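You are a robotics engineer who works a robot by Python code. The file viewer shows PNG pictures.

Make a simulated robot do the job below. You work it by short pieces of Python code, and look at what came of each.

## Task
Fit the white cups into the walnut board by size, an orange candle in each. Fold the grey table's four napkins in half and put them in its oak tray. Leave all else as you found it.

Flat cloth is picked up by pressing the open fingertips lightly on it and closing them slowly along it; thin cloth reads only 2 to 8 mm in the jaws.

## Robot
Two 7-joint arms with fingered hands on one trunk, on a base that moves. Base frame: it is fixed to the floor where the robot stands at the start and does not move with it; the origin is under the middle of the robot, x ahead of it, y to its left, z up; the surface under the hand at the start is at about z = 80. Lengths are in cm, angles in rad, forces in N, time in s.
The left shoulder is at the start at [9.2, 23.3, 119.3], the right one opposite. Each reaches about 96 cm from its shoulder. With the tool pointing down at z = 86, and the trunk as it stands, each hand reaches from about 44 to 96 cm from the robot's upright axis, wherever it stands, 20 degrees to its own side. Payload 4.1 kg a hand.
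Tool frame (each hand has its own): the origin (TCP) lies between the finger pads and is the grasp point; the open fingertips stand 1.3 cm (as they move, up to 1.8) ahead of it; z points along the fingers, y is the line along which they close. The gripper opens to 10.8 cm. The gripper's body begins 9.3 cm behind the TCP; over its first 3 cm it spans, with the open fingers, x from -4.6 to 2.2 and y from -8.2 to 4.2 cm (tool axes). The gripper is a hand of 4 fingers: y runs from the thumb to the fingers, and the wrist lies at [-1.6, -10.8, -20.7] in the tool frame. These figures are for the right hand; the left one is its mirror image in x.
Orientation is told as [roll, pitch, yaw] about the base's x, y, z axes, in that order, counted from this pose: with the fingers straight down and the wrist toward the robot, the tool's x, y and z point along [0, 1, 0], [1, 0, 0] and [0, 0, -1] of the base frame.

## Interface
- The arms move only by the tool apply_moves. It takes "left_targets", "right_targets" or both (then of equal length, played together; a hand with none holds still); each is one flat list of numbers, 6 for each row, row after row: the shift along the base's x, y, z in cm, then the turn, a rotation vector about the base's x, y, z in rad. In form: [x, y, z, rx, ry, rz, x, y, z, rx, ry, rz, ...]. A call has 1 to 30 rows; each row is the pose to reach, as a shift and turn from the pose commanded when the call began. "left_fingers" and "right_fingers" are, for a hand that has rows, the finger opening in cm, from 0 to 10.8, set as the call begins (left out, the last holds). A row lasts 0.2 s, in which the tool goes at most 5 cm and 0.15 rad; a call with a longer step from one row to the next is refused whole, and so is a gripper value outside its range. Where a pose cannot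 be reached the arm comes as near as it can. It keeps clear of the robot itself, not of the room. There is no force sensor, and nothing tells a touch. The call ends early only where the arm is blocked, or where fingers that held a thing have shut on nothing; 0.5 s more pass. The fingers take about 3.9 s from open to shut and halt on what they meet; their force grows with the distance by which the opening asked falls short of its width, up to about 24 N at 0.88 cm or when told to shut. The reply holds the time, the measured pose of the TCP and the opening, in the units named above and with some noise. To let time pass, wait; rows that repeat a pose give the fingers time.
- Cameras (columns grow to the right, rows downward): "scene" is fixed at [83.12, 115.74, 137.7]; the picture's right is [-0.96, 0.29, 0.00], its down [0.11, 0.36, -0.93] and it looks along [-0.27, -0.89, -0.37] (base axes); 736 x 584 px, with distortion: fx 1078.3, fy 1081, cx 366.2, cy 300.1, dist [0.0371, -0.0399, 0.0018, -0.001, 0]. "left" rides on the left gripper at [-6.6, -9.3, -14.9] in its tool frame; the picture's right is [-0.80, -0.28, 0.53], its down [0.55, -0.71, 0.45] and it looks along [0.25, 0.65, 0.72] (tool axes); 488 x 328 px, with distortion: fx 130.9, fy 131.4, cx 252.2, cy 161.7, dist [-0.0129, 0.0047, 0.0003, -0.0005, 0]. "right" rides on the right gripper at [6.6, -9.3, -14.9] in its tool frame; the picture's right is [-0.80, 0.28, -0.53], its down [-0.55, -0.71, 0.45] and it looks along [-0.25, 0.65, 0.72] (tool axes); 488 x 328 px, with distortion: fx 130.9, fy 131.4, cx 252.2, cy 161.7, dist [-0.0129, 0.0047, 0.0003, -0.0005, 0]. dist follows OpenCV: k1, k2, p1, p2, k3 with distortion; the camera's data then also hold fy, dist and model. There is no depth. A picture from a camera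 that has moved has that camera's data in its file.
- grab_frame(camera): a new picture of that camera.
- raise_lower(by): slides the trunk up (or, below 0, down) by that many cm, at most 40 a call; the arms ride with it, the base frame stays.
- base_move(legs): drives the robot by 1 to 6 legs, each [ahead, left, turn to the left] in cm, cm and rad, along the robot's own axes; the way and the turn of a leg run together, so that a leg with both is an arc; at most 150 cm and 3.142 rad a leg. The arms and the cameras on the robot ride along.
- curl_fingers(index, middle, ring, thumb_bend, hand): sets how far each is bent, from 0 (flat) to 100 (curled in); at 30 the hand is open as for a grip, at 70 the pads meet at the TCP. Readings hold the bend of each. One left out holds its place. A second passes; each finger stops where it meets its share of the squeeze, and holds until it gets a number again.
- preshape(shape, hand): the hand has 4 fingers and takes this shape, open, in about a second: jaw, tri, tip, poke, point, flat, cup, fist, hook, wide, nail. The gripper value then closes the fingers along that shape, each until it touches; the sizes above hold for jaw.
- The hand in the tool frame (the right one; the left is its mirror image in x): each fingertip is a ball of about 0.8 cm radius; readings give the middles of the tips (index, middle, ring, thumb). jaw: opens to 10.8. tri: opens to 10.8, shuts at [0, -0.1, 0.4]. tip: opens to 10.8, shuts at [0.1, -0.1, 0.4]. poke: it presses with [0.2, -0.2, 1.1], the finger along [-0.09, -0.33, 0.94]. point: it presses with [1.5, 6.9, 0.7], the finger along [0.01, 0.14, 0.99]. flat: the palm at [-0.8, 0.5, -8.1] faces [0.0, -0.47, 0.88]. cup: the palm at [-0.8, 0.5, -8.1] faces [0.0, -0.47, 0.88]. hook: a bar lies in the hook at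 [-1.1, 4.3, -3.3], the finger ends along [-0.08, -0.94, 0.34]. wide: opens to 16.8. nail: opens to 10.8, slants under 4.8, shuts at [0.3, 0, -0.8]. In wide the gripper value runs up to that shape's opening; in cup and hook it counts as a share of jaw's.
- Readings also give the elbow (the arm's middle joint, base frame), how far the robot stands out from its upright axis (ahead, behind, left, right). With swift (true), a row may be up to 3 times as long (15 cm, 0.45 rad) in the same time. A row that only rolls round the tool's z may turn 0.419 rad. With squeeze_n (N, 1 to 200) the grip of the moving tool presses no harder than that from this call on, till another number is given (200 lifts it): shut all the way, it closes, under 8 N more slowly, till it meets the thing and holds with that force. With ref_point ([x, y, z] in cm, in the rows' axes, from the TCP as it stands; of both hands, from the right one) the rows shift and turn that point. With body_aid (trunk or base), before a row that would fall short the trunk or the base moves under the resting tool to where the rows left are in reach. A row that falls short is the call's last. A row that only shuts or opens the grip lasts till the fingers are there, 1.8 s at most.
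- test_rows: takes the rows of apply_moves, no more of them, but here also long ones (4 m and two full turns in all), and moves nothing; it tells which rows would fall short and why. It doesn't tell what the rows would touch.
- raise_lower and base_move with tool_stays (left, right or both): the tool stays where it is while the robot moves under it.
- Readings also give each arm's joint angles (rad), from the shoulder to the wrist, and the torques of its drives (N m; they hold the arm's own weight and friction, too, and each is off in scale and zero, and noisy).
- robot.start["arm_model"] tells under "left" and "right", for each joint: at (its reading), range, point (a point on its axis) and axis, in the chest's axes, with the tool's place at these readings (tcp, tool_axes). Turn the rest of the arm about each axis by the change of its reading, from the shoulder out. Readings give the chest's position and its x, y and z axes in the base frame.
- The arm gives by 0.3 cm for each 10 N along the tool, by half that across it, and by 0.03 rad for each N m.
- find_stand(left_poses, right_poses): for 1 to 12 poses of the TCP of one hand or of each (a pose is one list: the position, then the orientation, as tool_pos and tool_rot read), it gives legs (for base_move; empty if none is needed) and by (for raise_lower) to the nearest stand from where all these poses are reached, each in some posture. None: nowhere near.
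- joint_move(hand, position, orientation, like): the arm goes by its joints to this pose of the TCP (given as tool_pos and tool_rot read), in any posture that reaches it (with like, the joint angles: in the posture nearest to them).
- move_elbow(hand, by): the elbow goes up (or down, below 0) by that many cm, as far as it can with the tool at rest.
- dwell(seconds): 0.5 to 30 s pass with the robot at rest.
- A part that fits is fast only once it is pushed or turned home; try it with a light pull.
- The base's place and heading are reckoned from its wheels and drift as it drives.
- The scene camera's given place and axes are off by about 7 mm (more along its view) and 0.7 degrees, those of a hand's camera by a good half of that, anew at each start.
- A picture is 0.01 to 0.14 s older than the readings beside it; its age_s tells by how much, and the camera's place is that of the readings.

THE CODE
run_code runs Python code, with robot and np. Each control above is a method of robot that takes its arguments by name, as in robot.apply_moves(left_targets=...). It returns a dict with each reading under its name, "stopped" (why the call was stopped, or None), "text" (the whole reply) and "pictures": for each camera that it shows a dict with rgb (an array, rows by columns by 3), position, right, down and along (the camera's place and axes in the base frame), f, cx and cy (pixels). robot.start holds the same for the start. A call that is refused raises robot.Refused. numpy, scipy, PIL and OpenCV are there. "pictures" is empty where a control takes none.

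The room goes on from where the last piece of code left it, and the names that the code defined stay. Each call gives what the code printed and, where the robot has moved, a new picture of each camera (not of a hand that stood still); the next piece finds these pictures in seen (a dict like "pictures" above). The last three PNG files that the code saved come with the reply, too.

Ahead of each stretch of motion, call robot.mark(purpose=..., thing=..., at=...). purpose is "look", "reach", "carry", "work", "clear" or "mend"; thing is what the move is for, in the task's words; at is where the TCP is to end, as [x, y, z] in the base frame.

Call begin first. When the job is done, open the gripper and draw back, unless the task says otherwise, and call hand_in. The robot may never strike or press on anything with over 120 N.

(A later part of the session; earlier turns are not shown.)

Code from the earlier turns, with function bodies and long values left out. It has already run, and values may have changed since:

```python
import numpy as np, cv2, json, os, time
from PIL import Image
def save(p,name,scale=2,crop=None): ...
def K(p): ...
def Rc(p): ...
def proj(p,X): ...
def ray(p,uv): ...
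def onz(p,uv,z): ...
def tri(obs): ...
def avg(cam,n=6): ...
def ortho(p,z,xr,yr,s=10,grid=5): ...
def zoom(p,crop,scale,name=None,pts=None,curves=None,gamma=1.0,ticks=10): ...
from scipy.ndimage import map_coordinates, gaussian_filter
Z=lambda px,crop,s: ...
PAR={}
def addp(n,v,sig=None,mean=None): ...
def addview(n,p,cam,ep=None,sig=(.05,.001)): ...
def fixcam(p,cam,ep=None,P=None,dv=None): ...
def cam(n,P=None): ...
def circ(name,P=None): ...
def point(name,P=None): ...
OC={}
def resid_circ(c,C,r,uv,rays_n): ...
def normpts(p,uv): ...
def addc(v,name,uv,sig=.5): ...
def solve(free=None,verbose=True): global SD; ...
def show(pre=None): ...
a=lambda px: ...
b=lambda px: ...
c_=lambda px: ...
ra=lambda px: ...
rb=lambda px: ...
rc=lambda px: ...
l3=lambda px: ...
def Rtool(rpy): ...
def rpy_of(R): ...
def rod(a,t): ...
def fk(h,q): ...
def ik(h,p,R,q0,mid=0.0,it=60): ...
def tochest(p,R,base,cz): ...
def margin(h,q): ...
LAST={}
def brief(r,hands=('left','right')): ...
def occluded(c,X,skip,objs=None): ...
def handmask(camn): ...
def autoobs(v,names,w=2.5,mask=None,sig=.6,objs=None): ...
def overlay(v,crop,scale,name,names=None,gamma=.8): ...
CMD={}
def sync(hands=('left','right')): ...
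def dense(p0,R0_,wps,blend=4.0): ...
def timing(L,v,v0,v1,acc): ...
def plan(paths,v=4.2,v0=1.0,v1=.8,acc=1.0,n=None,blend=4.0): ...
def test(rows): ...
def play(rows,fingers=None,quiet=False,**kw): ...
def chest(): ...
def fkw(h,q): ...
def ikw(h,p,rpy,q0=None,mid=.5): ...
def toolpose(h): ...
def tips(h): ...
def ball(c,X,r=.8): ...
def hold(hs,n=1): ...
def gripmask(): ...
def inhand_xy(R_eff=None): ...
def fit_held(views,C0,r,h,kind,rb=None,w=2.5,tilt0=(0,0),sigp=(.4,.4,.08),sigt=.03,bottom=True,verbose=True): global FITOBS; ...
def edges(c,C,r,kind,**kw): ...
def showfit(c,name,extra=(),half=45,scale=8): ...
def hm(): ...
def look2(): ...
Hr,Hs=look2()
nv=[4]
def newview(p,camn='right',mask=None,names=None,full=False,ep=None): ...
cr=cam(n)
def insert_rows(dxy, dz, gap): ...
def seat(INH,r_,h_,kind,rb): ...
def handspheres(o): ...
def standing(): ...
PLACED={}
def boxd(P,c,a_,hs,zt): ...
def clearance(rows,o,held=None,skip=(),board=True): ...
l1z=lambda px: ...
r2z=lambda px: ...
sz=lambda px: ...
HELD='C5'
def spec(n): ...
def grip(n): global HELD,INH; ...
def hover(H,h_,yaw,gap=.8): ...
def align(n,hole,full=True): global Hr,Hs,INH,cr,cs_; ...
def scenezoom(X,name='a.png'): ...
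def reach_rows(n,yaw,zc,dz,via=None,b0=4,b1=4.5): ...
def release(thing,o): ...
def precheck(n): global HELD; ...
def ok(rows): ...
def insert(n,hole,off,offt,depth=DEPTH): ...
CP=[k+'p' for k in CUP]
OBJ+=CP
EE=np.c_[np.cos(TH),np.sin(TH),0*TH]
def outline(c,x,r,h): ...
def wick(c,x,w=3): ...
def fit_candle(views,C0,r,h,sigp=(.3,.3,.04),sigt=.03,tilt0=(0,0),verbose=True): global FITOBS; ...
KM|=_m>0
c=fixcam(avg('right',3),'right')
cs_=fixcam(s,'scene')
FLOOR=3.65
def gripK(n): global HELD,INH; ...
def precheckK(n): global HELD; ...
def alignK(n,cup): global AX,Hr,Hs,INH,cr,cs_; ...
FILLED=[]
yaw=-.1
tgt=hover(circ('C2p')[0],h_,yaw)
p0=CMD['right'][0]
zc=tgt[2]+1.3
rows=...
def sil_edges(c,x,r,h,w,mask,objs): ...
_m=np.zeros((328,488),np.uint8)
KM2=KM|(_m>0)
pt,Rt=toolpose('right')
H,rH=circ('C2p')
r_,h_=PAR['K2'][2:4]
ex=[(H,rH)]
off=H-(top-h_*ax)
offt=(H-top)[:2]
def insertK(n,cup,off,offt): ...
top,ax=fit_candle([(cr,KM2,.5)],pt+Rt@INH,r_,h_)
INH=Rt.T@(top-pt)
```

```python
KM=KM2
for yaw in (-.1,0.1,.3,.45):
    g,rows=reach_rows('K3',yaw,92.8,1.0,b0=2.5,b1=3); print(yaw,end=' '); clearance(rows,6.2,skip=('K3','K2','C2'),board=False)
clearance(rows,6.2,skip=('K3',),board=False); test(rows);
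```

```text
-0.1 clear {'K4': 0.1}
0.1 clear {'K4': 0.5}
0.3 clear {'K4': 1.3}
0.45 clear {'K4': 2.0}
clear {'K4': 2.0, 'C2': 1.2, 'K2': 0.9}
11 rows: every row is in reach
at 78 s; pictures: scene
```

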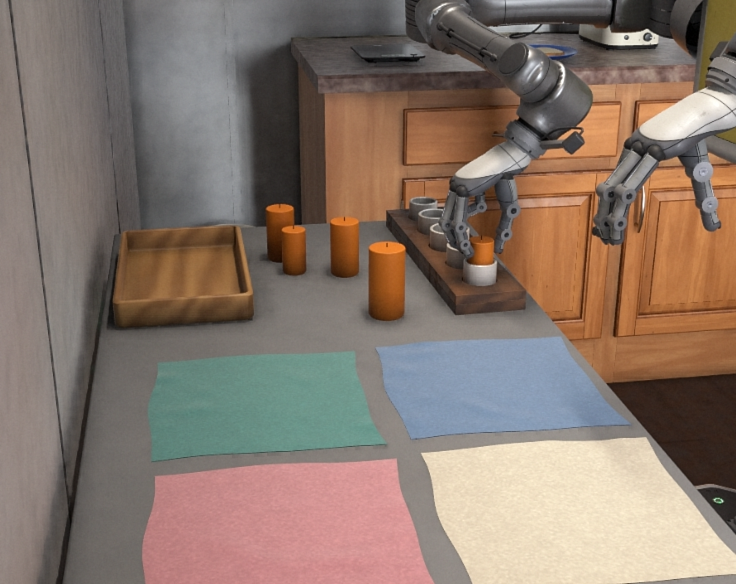

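```python
def fetchK(prev,n,cup,ygrip,yput,zc,o,name,cupname,via=None,lift=1.3,dz=1.0):
    g,rows=reach_rows(n,ygrip,zc,dz,b0=2.5,b1=3); ok(rows); assert clearance(rows,o,board=False)>.45
    release(prev,o)
    robot.mark(purpose='reach',thing=name,at=g.round(1).tolist())
    r=play(rows); precheckK(n); gripK(n)
    r_,h_=PAR[n][2:4]; tgt=hover(circ(cup)[0],h_,yput); p0=CMD['right'][0]; z=tgt[2]+lift
    rows=plan({'right':[(np.r_[p0[:2],z],None,4)]+([(np.r_[via,z],None,6)] if via else [])+[(np.r_[tgt[:2],z],(0,0,yput),1.5),(tgt,None)]},v=3.6,v0=.7,v1=.5,acc=.8); ok(rows)
    assert clearance(rows,2*r_-.7,held=(r_,-dz,h_))>.55
    robot.mark(purpose='carry',thing=name+' to the '+cupname,at=(tgt-[0,0,4.4]).round(1).tolist())
    r=play(rows); out=alignK(n,cup); print(LAST['right_fingertips']); return out
off,offt=fetchK('small orange candle','K3','C1p',.35,-.1,92.8,6.2,'medium orange candle','left medium cup')
```

```text
11 rows: every row is in reach
clear {'K3': 0.9, 'K4': 1.5, 'C2': 1.2, 'K2': 0.9}
t=79.8 stopped=None base=[-24.53, -18.32, 0.003]
 right pos [25.85, -20.99, 88.03] rot [0.0, -0.005, -0.103] open 6.16 bend [47.0, 47.0, 95.0, 47.0] q [ 1.44  0.65 -1.43  2.09 -2.31  1.6  -1.28]
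   err right [-0.07  0.02  0.09] [-0.001 -0.005 -0.003]
t=82.6 stopped=None base=[-24.53, -18.32, 0.003]
 right pos [41.57, -36.8, 87.62] rot [-0.003, -0.003, 0.349] open 6.12 bend [47.0, 47.0, 95.0, 47.0] q [ 1.32  1.08 -1.44  1.68 -2.    0.78 -2.4 ]
   err right [-0.02 -0.06  0.08] [-0.002 -0.004 -0.001]
candle top [ 41.51 -36.86  88.54] tilt [0.003 0.   ] bottom [ 41.5  -36.84  80.34] bias [0.08] [(33, 0.3), (2, 0.8)]
 open hand [-0.04 -0.08 -0.92]
t=84.5 stopped=None base=[-24.53, -18.32, 0.003]
 right pos [41.58, -36.78, 87.64] rot [-0.003, -0.003, 0.347] open 3.76 bend [58.0, 57.0, 98.0, 55.0] q [ 1.32  1.08 -1.44  1.68 -2.    0.78 -2.4 ]
   err right [-0.01 -0.04  0.1 ] [-0.002 -0.004 -0.003]
 tips [[0.96, 2.37, 0.45], [-0.92, 2.5, 0.47], [-2.61, -0.83, -6.51], [-0.29, -2.87, 0.32]]
candle top [ 41.54 -36.91  88.54] tilt [0.008 0.002] bottom [ 41.53 -36.85  80.34] bias [0.15] [(33, 0.2), (2, 0.5)]
 in hand [-0.11 -0.08 -0.9 ]
11 rows: every row is in reach
clear {'K4': 1.9, 'C1': 0.8, 'C2': 3.0}
t=87.2 stopped=None base=[-24.53, -18.32, 0.003]
 right pos [24.92, -28.34, 94.04] rot [0.002, -0.004, -0.099] open 3.65 bend [58.0, 57.0, 100.0, 55.0] q [ 1.5   0.91 -1.38  2.25 -2.18  1.55 -1.35]
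   err right [-0.09  0.    0.06] [ 0.002 -0.004  0.001]
 view corr [ 0.035  0.01   0.016 -0.     0.    -0.   ] rim pts 16
candle top [ 24.8  -28.54  94.94] tilt [ 0.01 -0.  ] bottom [ 24.8  -28.46  86.74] bias [-0.01] [(33, 0.3), (2, 0.5)]
candle top [ 24.73 -28.42  94.92] tilt [ 0.002 -0.002] bottom [ 24.75 -28.4   86.72] bias [-0.32  0.08] [(33, 0.3), (2, 3.0), (66, 0.6)]
 in hand [-0.1  -0.18 -0.88] was [-0.11 -0.08 -0.9 ]
 cup [ 24.94 -28.37  85.9 ] offset bottom [ 0.19  0.03 -0.82] top [0.21 0.05] cmd-err [-0.09  0.    0.06]
[[1.01, 2.24, 0.4], [-0.95, 2.51, 0.42], [-2.68, -0.36, -6.99], [-0.29, -2.87, 0.32]]
at 87 s; pictures: scene, right, a.png
```

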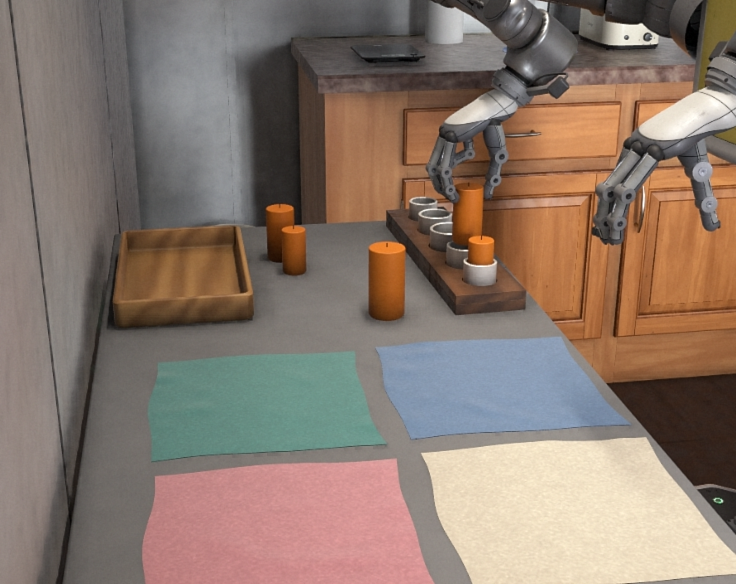

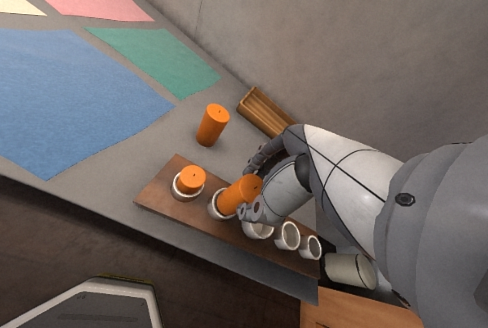

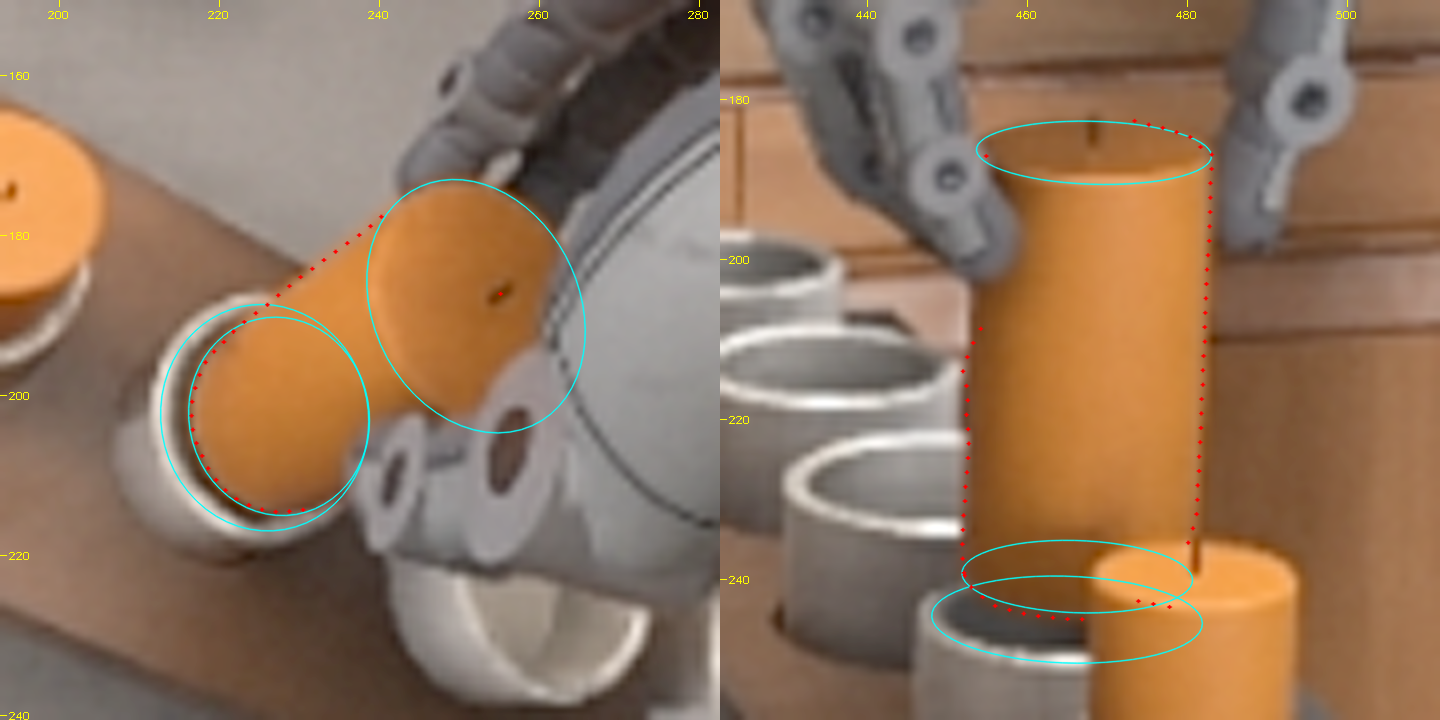

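```python
insertK('K3','C1p',np.array([.15,.06,-.82]),np.array([.17,.1]))
```

```text
t=89.3 stopped=None base=[-24.53, -18.32, 0.003]
 right pos [25.12, -28.25, 89.69] rot [0.0, -0.003, -0.106] open 3.69 bend [59.0, 57.0, 100.0, 55.0] q [ 1.43  0.87 -1.43  2.23 -2.29  1.54 -1.32]
   err right [-0.08  0.05  0.18] [-0.    -0.003 -0.006]
 wick shift px [ 1.1 -0.2] tips [[1.01, 2.24, 0.4], [-0.95, 2.51, 0.42], [-2.68, -0.36, -6.99], [-0.29, -2.87, 0.32]]
 top [ 24.93 -28.33  90.57] want [ 24.94 -28.37] 90.45
at 89 s; pictures: scene, right, b.png
```

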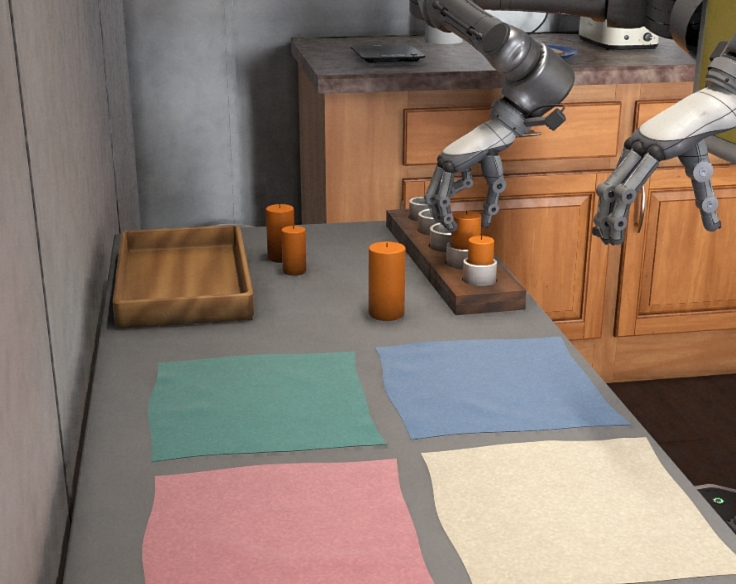

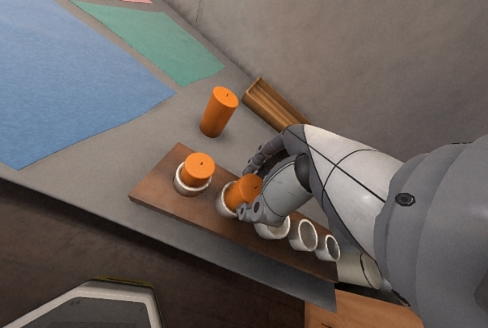

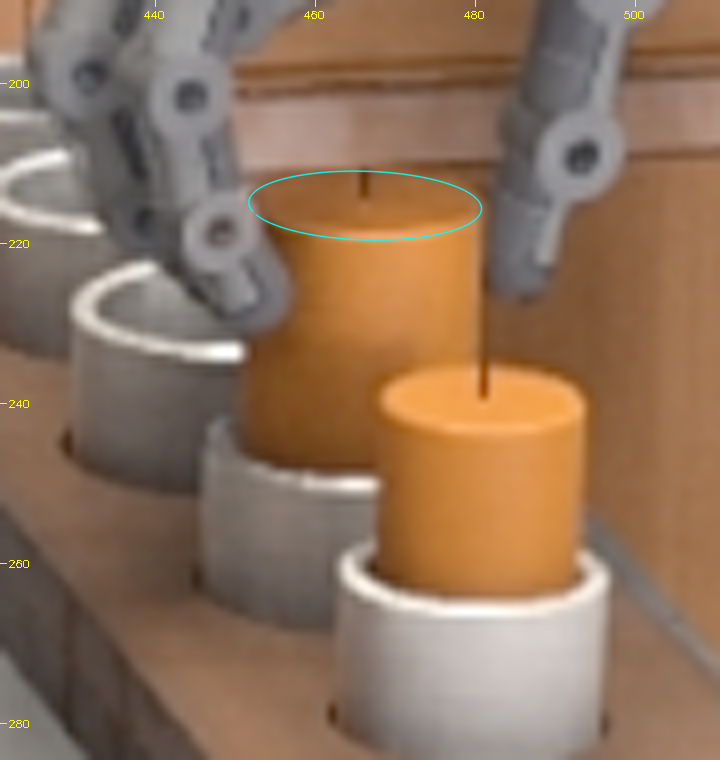

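```python
off,offt=fetchK('medium orange candle','K1','C4p',-.1,-.1,94.3,6.8,'large orange candle','large cup',via=[34,-35])
```

```text
10 rows: every row is in reach
clear {'K1': 0.8, 'C1': 2.7, 'K3': 1.0}
t=90.8 stopped=None base=[-24.53, -18.32, 0.003]
 right pos [25.12, -28.27, 89.57] rot [0.0, -0.002, -0.106] open 6.8 bend [45.0, 45.0, 95.0, 45.0] q [ 1.43  0.87 -1.43  2.23 -2.29  1.54 -1.32]
   err right [-0.08  0.03  0.06] [-0.    -0.002 -0.006]
t=93.3 stopped=None base=[-24.53, -18.32, 0.003]
 right pos [40.21, -19.03, 89.05] rot [0.0, -0.003, -0.106] open 6.86 bend [45.0, 45.0, 95.0, 44.0] q [ 1.48  0.61 -1.41  1.62 -2.23  1.34 -1.61]
   err right [-0.09  0.01  0.02] [-0.    -0.003 -0.006]
candle top [ 40.24 -19.09  90.03] tilt [ 0.002 -0.001] bottom [ 40.25 -19.07  80.33] bias [0.04] [(40, 0.2), (2, 0.6)]
 open hand [-0.06  0.03 -0.98]
t=95.2 stopped=None base=[-24.53, -18.32, 0.003]
 right pos [40.2, -19.05, 89.05] rot [0.0, -0.003, -0.106] open 4.3 bend [55.0, 54.0, 99.0, 54.0] q [ 1.48  0.61 -1.41  1.62 -2.23  1.34 -1.61]
   err right [-0.1  -0.01  0.02] [-0.    -0.003 -0.006]
 tips [[1.0, 2.81, 0.48], [-1.01, 2.95, 0.34], [-2.67, -0.69, -6.62], [-0.29, -3.18, 0.37]]
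candle top [ 40.1  -19.09  90.03] tilt [-0.     0.001] bottom [ 40.09 -19.09  80.33] bias [0.07] [(40, 0.3), (2, 0.2)]
 in hand [-0.05 -0.09 -0.98]
13 rows: every row is in reach
clear {'C4': 0.9, 'C3': 2.9}
t=99.0 stopped=None base=[-24.53, -18.32, 0.003]
 right pos [24.4, -36.61, 95.46] rot [0.0, -0.003, -0.106] open 4.29 bend [55.0, 54.0, 100.0, 54.0] q [ 1.45  1.19 -1.35  2.34 -2.15  1.44 -1.49]
   err right [-0.04  0.02  0.03] [-0.    -0.003 -0.006]
 view corr [ 0.032 -0.014  0.009  0.     0.001  0.   ] rim pts 14
candle top [ 24.33 -36.68  96.45] tilt [0.011 0.002] bottom [ 24.31 -36.57  86.74] bias [-0.01] [(40, 0.4), (2, 0.9)]
candle top [ 24.25 -36.53  96.41] tilt [0.001 0.002] bottom [ 24.23 -36.51  86.71] bias [-0.41 -0.04] [(42, 0.3), (2, 4.3), (58, 0.5)]
 in hand [ 0.07 -0.16 -0.95] was [-0.05 -0.09 -0.98]
 cup [ 24.33 -36.67  85.91] offset bottom [ 0.1  -0.16 -0.8 ] top [ 0.08 -0.14] cmd-err [-0.04  0.02  0.03]
[[1.03, 2.74, 0.39], [-1.01, 2.95, 0.34], [-2.69, -0.55, -7.04], [-0.29, -3.18, 0.37]]
at 99 s; pictures: scene, right, a.png
```

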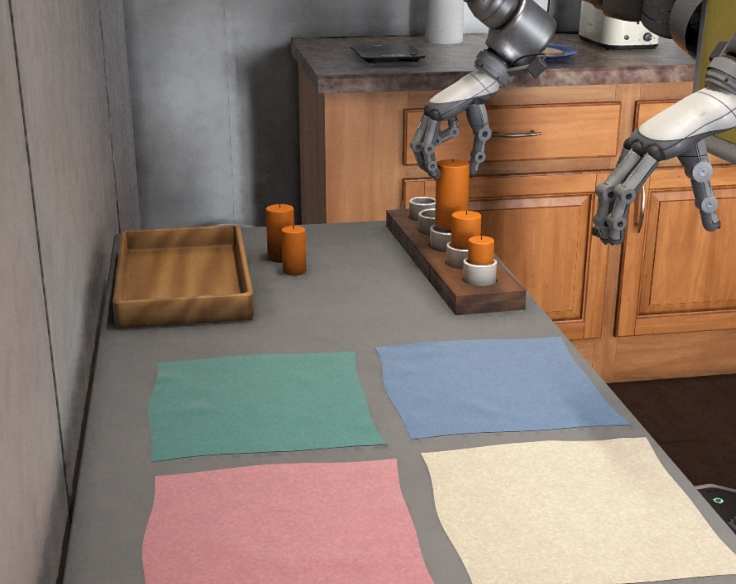

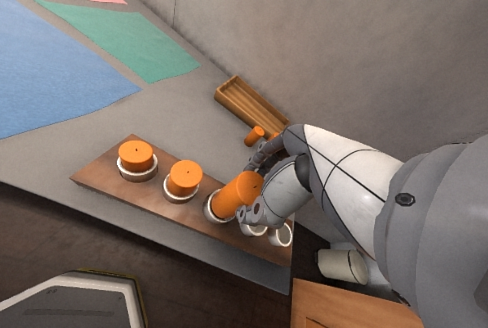

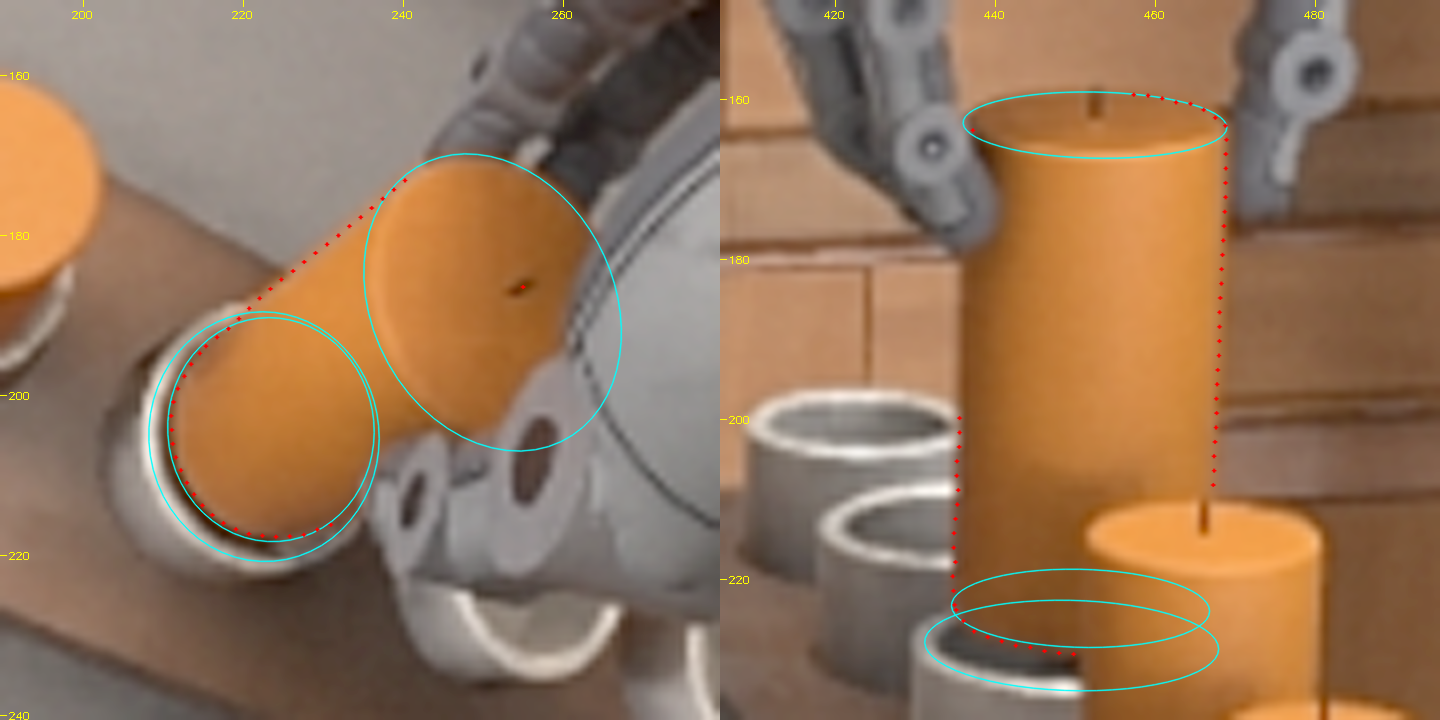

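```python
insertK('K1','C4p',np.array([.05,-.11,-.82]),np.array([.04,-.05]))
for yaw in (-.5,-.35,-.2):
    g,rows=reach_rows('K5',yaw,95.5,1.0,b0=2.5,b1=3); print(yaw,end=' '); clearance(rows,6.4,board=False)
```

```text
t=101.1 stopped=None base=[-24.53, -18.32, 0.003]
 right pos [24.45, -36.7, 91.09] rot [0.0, -0.003, -0.106] open 4.37 bend [55.0, 54.0, 100.0, 54.0] q [ 1.37  1.15 -1.4   2.33 -2.28  1.42 -1.45]
   err right [-0.06  0.06  0.13] [-0.    -0.003 -0.006]
 wick shift px [ 1.7 -0.3] tips [[1.03, 2.74, 0.39], [-1.01, 2.95, 0.34], [-2.69, -0.55, -7.04], [-0.29, -3.18, 0.37]]
 top [ 24.3  -36.62  92.04] want [ 24.33 -36.67] 91.96
-0.5 clear {'K5': 0.9, 'K1': 0.5, 'tray': 2.9}
-0.35 clear {'K5': 0.9, 'K1': 0.5, 'tray': 2.9}
-0.2 clear {'K5': 0.9, 'K1': 0.5, 'tray': 2.9}
at 101 s; pictures: scene, right, b.png
```

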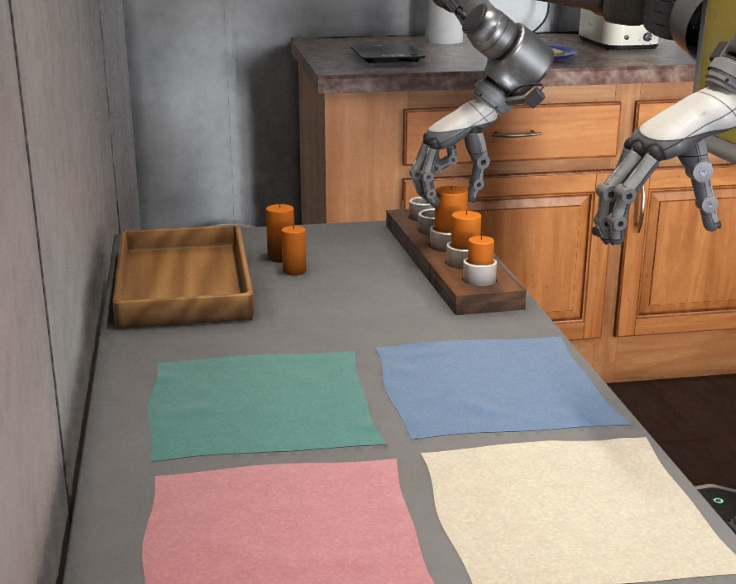

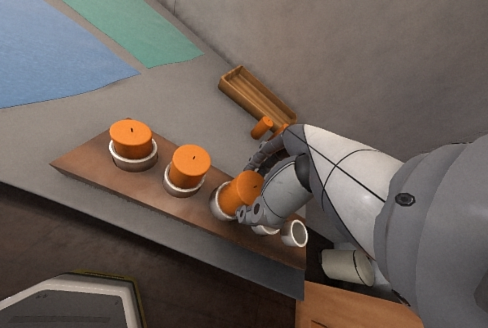

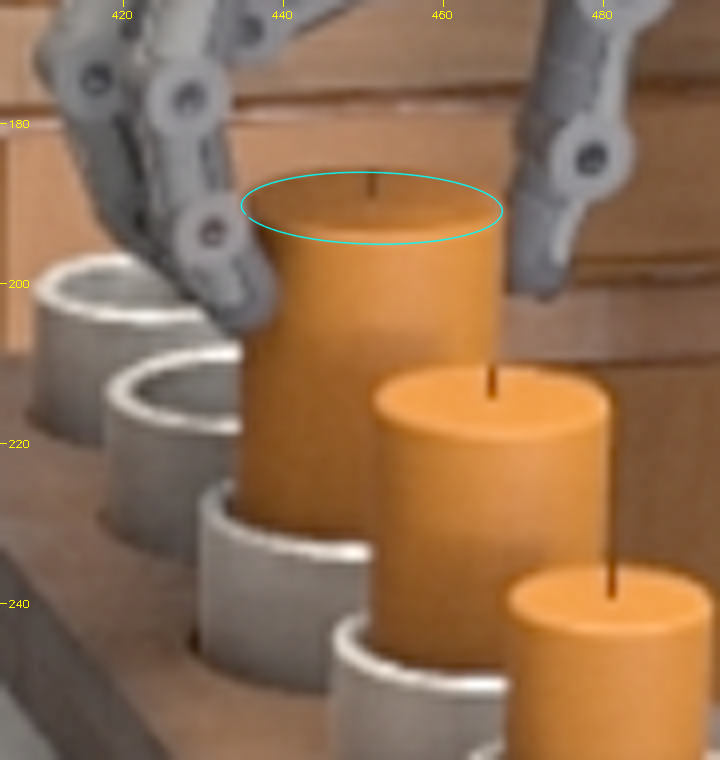

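```python
off,offt=fetchK('large orange candle','K5','C3p',-.2,-.1,95.8,6.7,'second medium orange candle','right medium cup')
```

```text
13 rows: every row is in reach
clear {'K5': 1.1, 'K1': 0.7, 'tray': 2.8}
t=102.8 stopped=None base=[-24.53, -18.32, 0.003]
 right pos [24.43, -36.73, 90.97] rot [0.0, -0.003, -0.106] open 6.64 bend [45.0, 45.0, 95.0, 45.0] q [ 1.37  1.15 -1.4   2.33 -2.28  1.42 -1.45]
   err right [-0.08  0.03  0.01] [-0.    -0.003 -0.006]
t=106.0 stopped=None base=[-24.53, -18.32, 0.003]
 right pos [49.64, -46.28, 87.45] rot [0.002, -0.003, -0.202] open 6.65 bend [45.0, 45.0, 95.0, 45.0] q [ 1.31  1.03 -1.4   1.41 -2.1   0.97 -2.06]
   err right [-0.03 -0.06 -0.08] [ 0.001 -0.003 -0.002]
candle top [ 49.64 -46.38  88.53] tilt [-0.     0.002] bottom [ 49.62 -46.39  80.33] bias [0.05] [(32, 0.5), (2, 0.7)]
 open hand [-0.1   0.02 -1.08]
t=108.1 stopped=None base=[-24.53, -18.32, 0.003]
 right pos [49.64, -46.27, 87.48] rot [0.002, -0.003, -0.202] open 3.65 bend [57.0, 57.0, 99.0, 55.0] q [ 1.31  1.03 -1.4   1.41 -2.1   0.97 -2.06]
   err right [-0.03 -0.05 -0.05] [ 0.001 -0.003 -0.002]
 tips [[1.05, 2.37, 0.37], [-0.9, 2.53, 0.44], [-2.7, -0.8, -6.59], [-0.31, -2.84, 0.29]]
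candle top [ 49.57 -46.31  88.53] tilt [-0.     0.001] bottom [ 49.56 -46.31  80.33] bias [-0.05] [(32, 0.4), (2, 0.5)]
 in hand [-0.05 -0.06 -1.05]
13 rows: every row is in reach
clear {'K4': 2.7, 'C4': 2.9, 'C3': 0.7}
t=111.2 stopped=None base=[-24.53, -18.32, 0.003]
 right pos [23.94, -44.63, 93.85] rot [0.003, -0.002, -0.105] open 3.69 bend [58.0, 57.0, 100.0, 55.0] q [ 1.35  1.45 -1.38  2.36 -2.19  1.23 -1.65]
   err right [-0.03 -0.    0.01] [ 0.003 -0.002 -0.005]
 view corr [ 0.029  0.013  0.003 -0.     0.     0.   ] rim pts 17
candle top [ 23.86 -44.75  94.9 ] tilt [0.013 0.008] bottom [ 23.79 -44.65  86.7 ] bias [-0.04] [(32, 0.6), (2, 0.9)]
candle top [ 23.81 -44.65  94.88] tilt [0.007 0.008] bottom [ 23.75 -44.59  86.68] bias [-0.37  0.18] [(33, 0.4), (2, 3.6), (30, 0.6)]
 in hand [-0.03 -0.12 -1.03] was [-0.05 -0.06 -1.05]
 cup [ 23.91 -44.65  85.9 ] offset bottom [ 0.16 -0.06 -0.78] top [ 0.09 -0.01] cmd-err [-0.03 -0.    0.01]
[[0.93, 2.45, 0.36], [-0.87, 2.45, 0.45], [-2.73, -0.44, -7.1], [-0.31, -2.84, 0.29]]
at 111 s; pictures: scene, right, a.png
```

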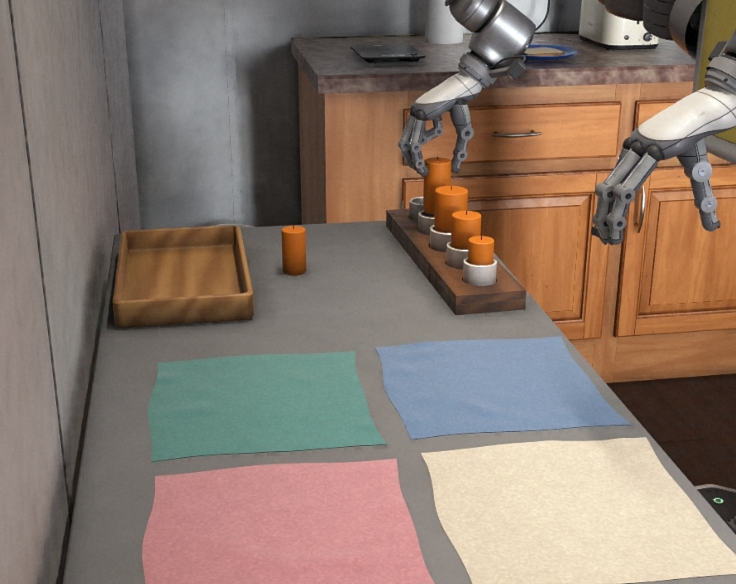

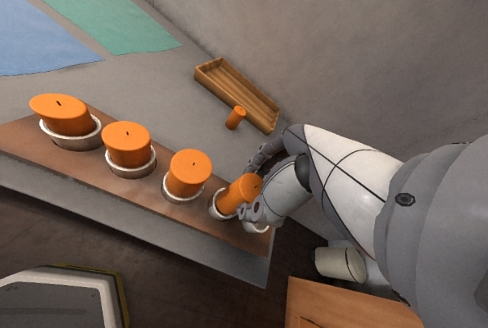

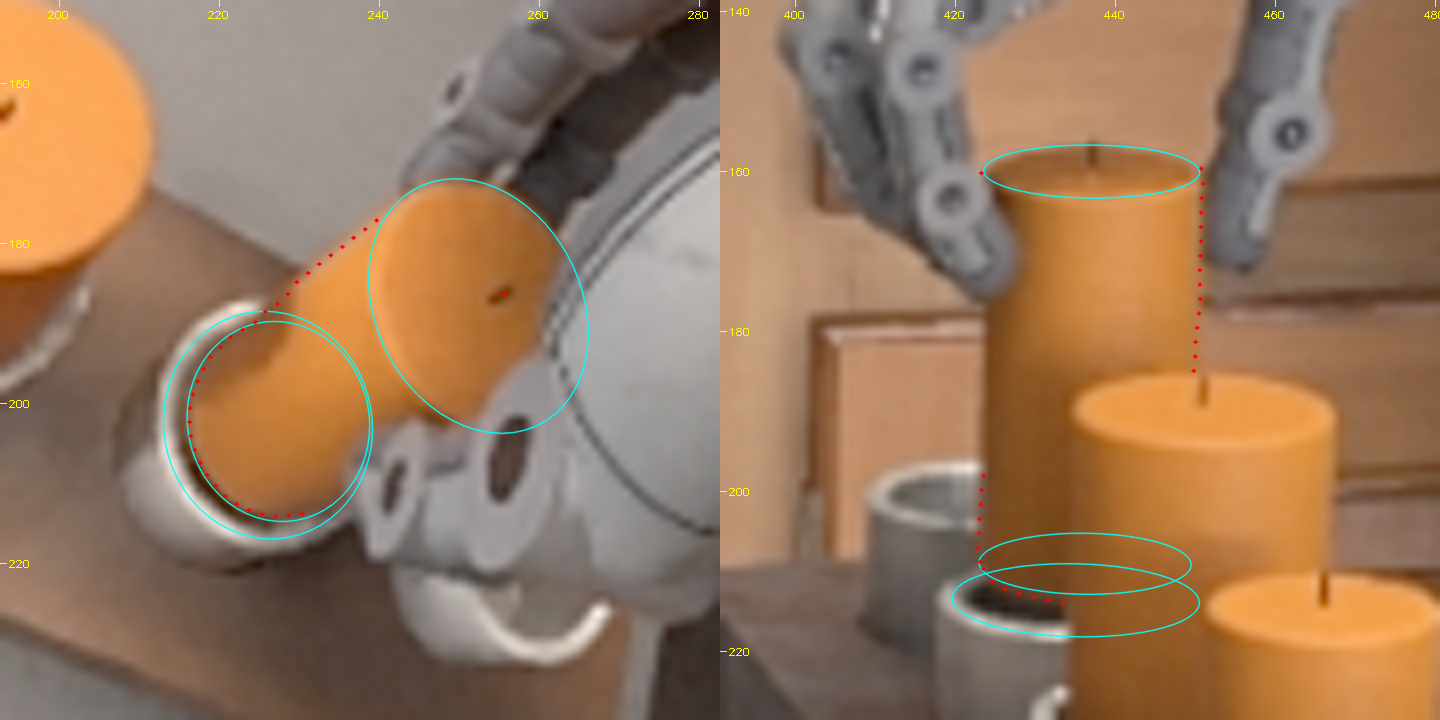

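```python
insertK('K5','C3p',np.array([.13,-.02,-.79]),np.array([.07,.05]))
pt,Rt=toolpose('right'); c=fixcam(avg('right',2),'right'); u=wick(c,np.r_[pt+Rt@INH,0,0],4)
assert u is not None and np.linalg.norm(u-proj(c,pt+Rt@INH+[0,0,.3]))<2.3 and pt[2]-CMD['right'][0][2]<.25
off,offt=fetchK('medium orange candle','K4','C5p',-.15,-.1,94.3,6.2,'second small orange candle','right small cup',via=[34,-51])
```

```text
t=113.3 stopped=None base=[-24.53, -18.32, 0.003]
 right pos [24.06, -44.61, 89.53] rot [0.003, -0.002, -0.105] open 3.71 bend [58.0, 57.0, 100.0, 55.0] q [ 1.26  1.4  -1.4   2.34 -2.32  1.21 -1.6 ]
   err right [-0.05  0.04  0.13] [ 0.003 -0.002 -0.005]
 wick shift px [ 1.9 -0.1] tips [[1.06, 2.41, 0.43], [-0.87, 2.45, 0.45], [-2.73, -0.44, -7.1], [-0.31, -2.84, 0.29]]
 top [ 23.93 -44.63  90.56] want [ 23.91 -44.65] 90.45
13 rows: every row is in reach
clear {'K4': 1.2, 'C3': 2.5, 'K5': 0.7, 'tray': 2.9}
t=114.9 stopped=None base=[-24.53, -18.32, 0.003]
 right pos [24.04, -44.67, 89.43] rot [0.003, 0.0, -0.105] open 6.17 bend [47.0, 47.0, 95.0, 47.0] q [ 1.26  1.4  -1.4   2.34 -2.32  1.21 -1.6 ]
   err right [-0.07 -0.02  0.03] [ 0.003 -0.    -0.005]
t=117.9 stopped=None base=[-24.53, -18.32, 0.003]
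 right pos [48.95, -39.45, 85.98] rot [0.0, -0.002, -0.152] open 6.21 bend [47.0, 47.0, 95.0, 47.0] q [ 1.32  0.92 -1.4   1.44 -2.16  1.02 -1.98]
   err right [-0.02  0.08 -0.07] [-0.    -0.002 -0.002]
candle top [ 48.9  -39.64  87.05] tilt [ 0. -0.] bottom [ 48.91 -39.64  80.33] bias [0.05] [(24, 0.2), (2, 0.3)]
 open hand [-0.2  -0.01 -1.07]
t=120.0 stopped=None base=[-24.53, -18.32, 0.003]
 right pos [48.93, -39.46, 86.03] rot [0.0, -0.002, -0.152] open 2.95 bend [62.0, 60.0, 98.0, 56.0] q [ 1.32  0.92 -1.4   1.44 -2.16  1.02 -1.98]
   err right [-0.04  0.07 -0.02] [-0.    -0.002 -0.002]
 tips [[1.0, 1.92, 0.38], [-0.91, 2.13, 0.4], [-2.64, -0.78, -6.41], [-0.25, -2.69, 0.23]]
candle top [ 48.69 -39.59  87.05] tilt [0.005 0.01 ] bottom [ 48.62 -39.56  80.33] bias [0.02] [(25, 0.2), (2, 0.2)]
 in hand [-0.16 -0.21 -1.02]
14 rows: every row is in reach
clear {'C5': 0.8}
t=123.3 stopped=None base=[-24.53, -18.32, 0.003]
 right pos [23.59, -52.11, 92.42] rot [-0.002, -0.002, -0.106] open 2.84 bend [63.0, 61.0, 100.0, 57.0] q [ 1.23  1.65 -1.38  2.31 -2.19  1.01 -1.83]
   err right [-0.01 -0.01  0.01] [-0.002 -0.002 -0.006]
 view corr [ 0.021 -0.023  0.02   0.     0.    -0.   ] rim pts 16
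candle top [ 22.92 -52.    93.43] tilt [-0.005 -0.009] bottom [ 22.98 -52.03  86.71] bias [-0.43] [(28, 0.7), (2, 0.4)]
candle top [ 23.23 -52.27  92.86] tilt [0.011 0.007] bottom [ 23.19 -52.19  86.14] bias [-0.25  0.01] [(30, 0.7), (2, 1.0), (18, 0.4)]
 in hand [-0.19 -0.34 -0.44] was [-0.16 -0.21 -1.02]
 cup [ 23.36 -52.23  85.91] offset bottom [ 0.18 -0.04 -0.23] top [0.13 0.04] cmd-err [-0.01 -0.01  0.01]
[[0.9, 1.81, 0.45], [-1.0, 2.0, 0.33], [-2.66, -0.38, -7.01], [-0.25, -2.69, 0.23]]
at 123 s; pictures: scene, right, b.png, a.png
```

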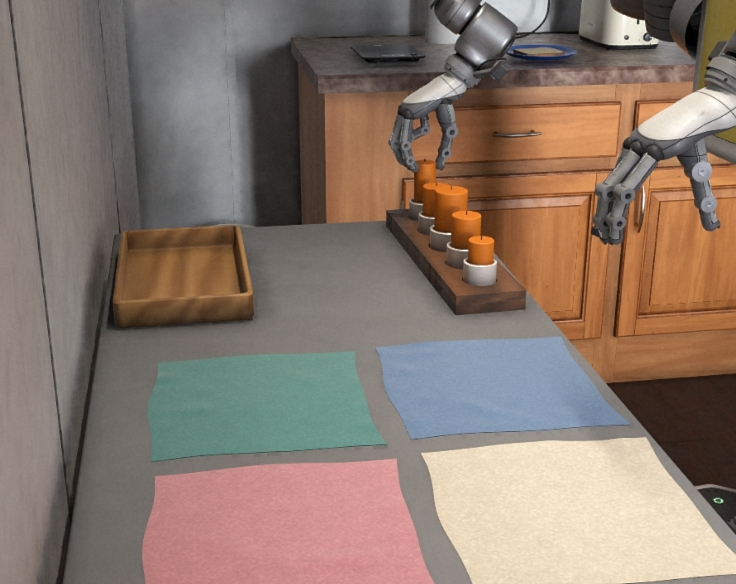

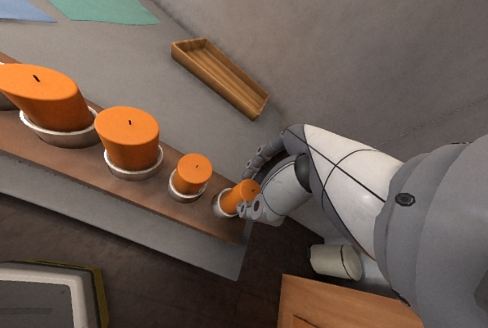

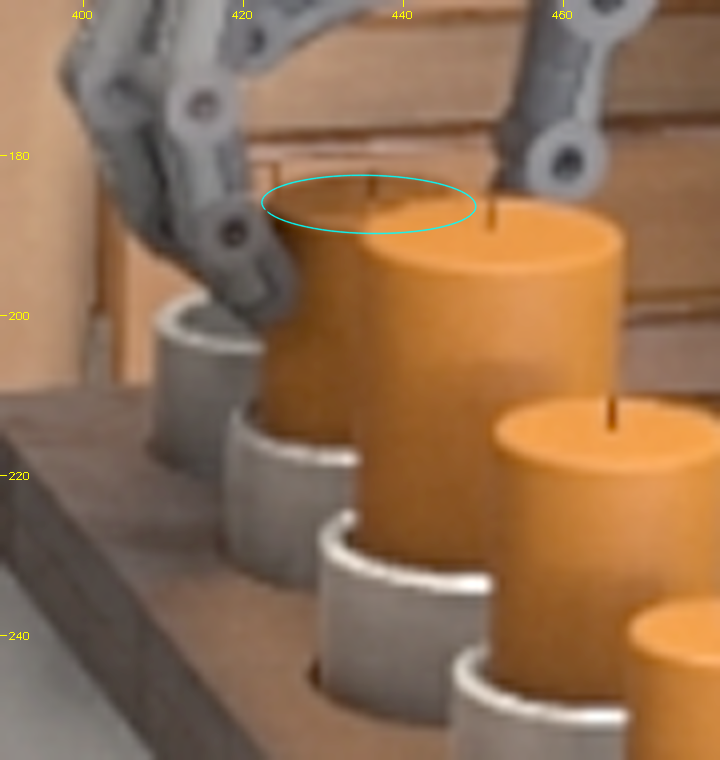

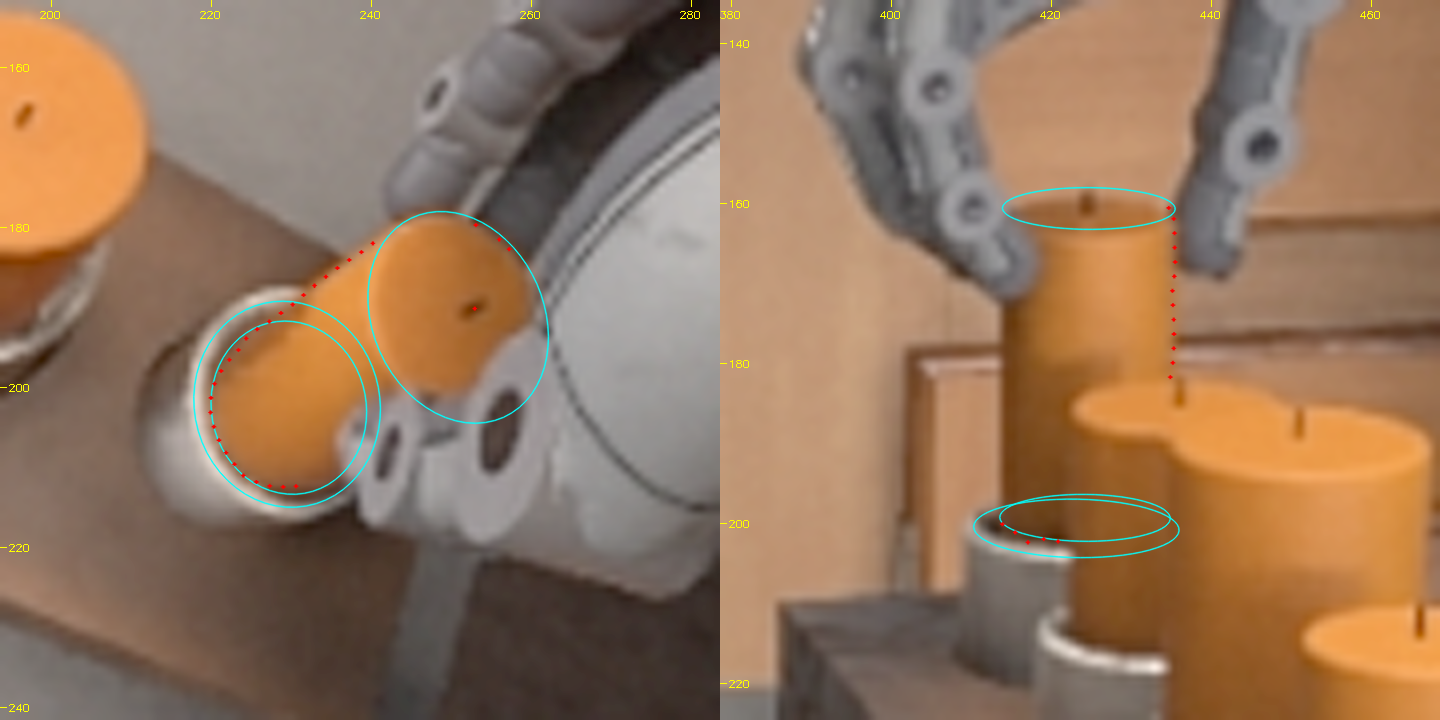

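```python
Hr,Hs=avg('right',3),avg('scene',3); cr=fixcam(Hr,'right',dv=PAR['v_r%d'%(nv[0]-1)]); cs_=fixcam(Hs,'scene')
pt,Rt=toolpose('right'); r_,h_=PAR['K4'][2:4]; H,rH=circ('C5p')
top,ax=fit_candle([(cr,KM,.5),(cs_,None,.7)],[23.25,-52.3,92.8],r_,h_,sigp=(.2,.2,.15))
top,ax=fit_candle([(cr,KM,.5)],top,r_,h_,sigp=(.3,.3,.1))
print(H, 'scene wick',wick(cs_,np.r_[top,0,0],3),proj(cs_,top+[0,0,.3]))
ex=[(H,rH)]; a_=showfit(cr,None,ex,30,12); b_=showfit(cs_,None,ex,30,12)
Image.fromarray(np.concatenate([a_,b_],1)).save('a.png'); print(H-(top-h_*ax),H-top)
```

```text
candle top [ 23.24 -52.27  92.8 ] tilt [0.006 0.007] bottom [ 23.2  -52.23  86.07] bias [-0.2  -0.03] [(31, 0.6), (2, 1.8), (19, 0.5)]
candle top [ 23.26 -52.28  92.79] tilt [0.009 0.009] bottom [ 23.2  -52.22  86.07] bias [-0.21] [(31, 0.6), (2, 1.6)]
[ 23.36460375 -52.2286538   85.9111693 ] scene wick [423.66933333 160.448     ] [424.44912668 159.19060312]
[ 0.16535389 -0.00830345 -0.15707438] [ 0.10665283  0.052527   -6.87798792]
at 123 s; pictures: a.png
```

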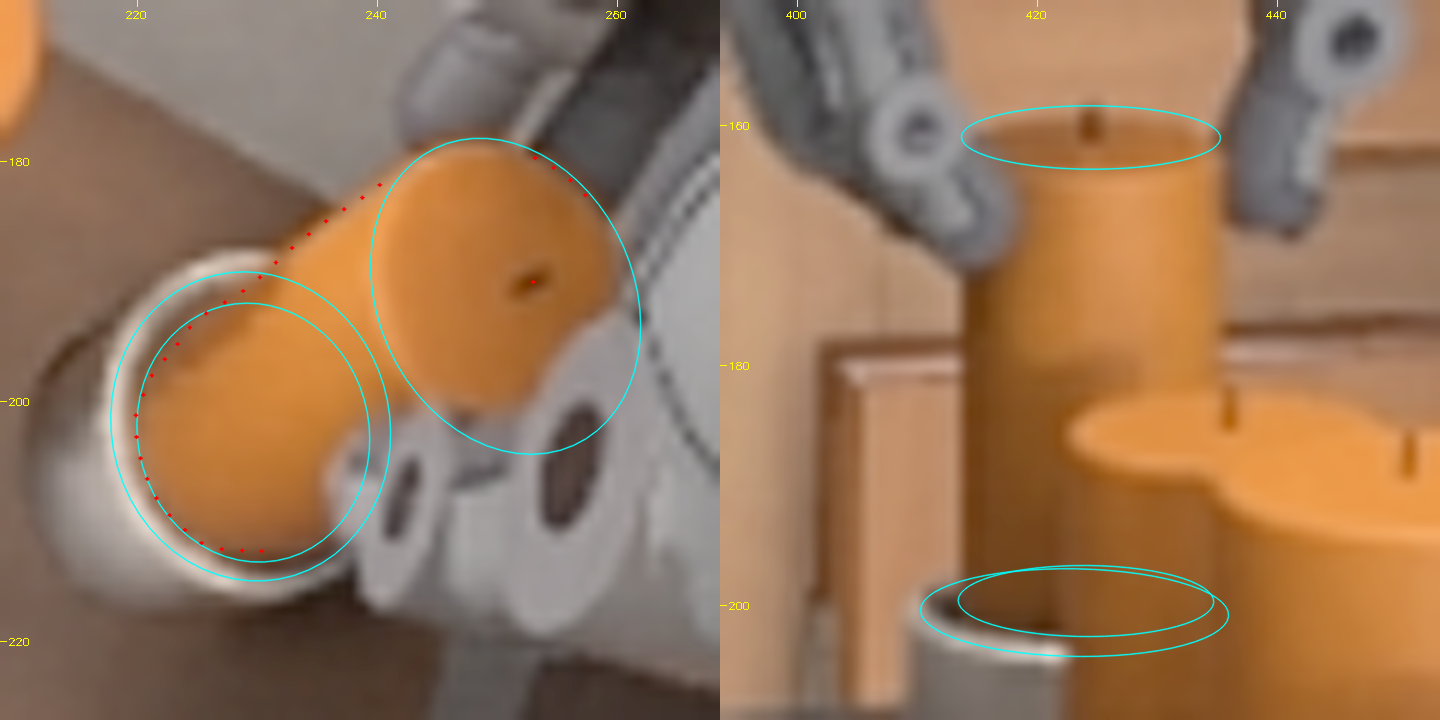

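```python
INH=Rt.T@(np.array([23.29,-52.32,92.72])-pt)
x=np.zeros((7,6)); x[:,:2]=[.16,.01]; x[:,2]=[.05,-.15,-.6,-1.4,-2.3,-3.2,-3.72]
r=play({'right':x}); pt,Rt=toolpose('right'); c=fixcam(avg('right',2),'right'); top=pt+Rt@INH
print(wick(c,np.r_[top,0,0],4)-proj(c,top+[0,0,.3]),top,H[2]-FLOOR+h_,r['right_fingertips'])
s=avg('scene',2); cs_=fixcam(s,'scene'); u=proj(cs_,top).astype(int); zoom(s,(u[0]-45,u[1]-25,u[0]+45,u[1]+70),8,'b.png',curves=[proj(cs_,top+r_*EE)],gamma=.7,ticks=20)
zoom(c,(200,150,290,240),9,'a.png',gamma=.7);
```

```text
t=125.2 stopped=None base=[-24.53, -18.32, 0.003]
 right pos [23.72, -52.09, 88.84] rot [-0.002, -0.002, -0.108] open 2.96 bend [64.0, 62.0, 100.0, 56.0] q [ 1.2   1.6  -1.44  2.29 -2.31  0.99 -1.76]
   err right [-0.04 -0.    0.15] [-0.002 -0.002 -0.008]
[0.86867108 0.95475383] [ 23.4195806  -52.29939958  89.14      ] 88.98261445785741 [[0.89, 1.62, 0.4], [-0.86, 1.94, 0.39], [-2.66, -0.38, -7.01], [-0.25, -2.69, 0.23]]
at 125 s; pictures: scene, right, b.png, a.png
```

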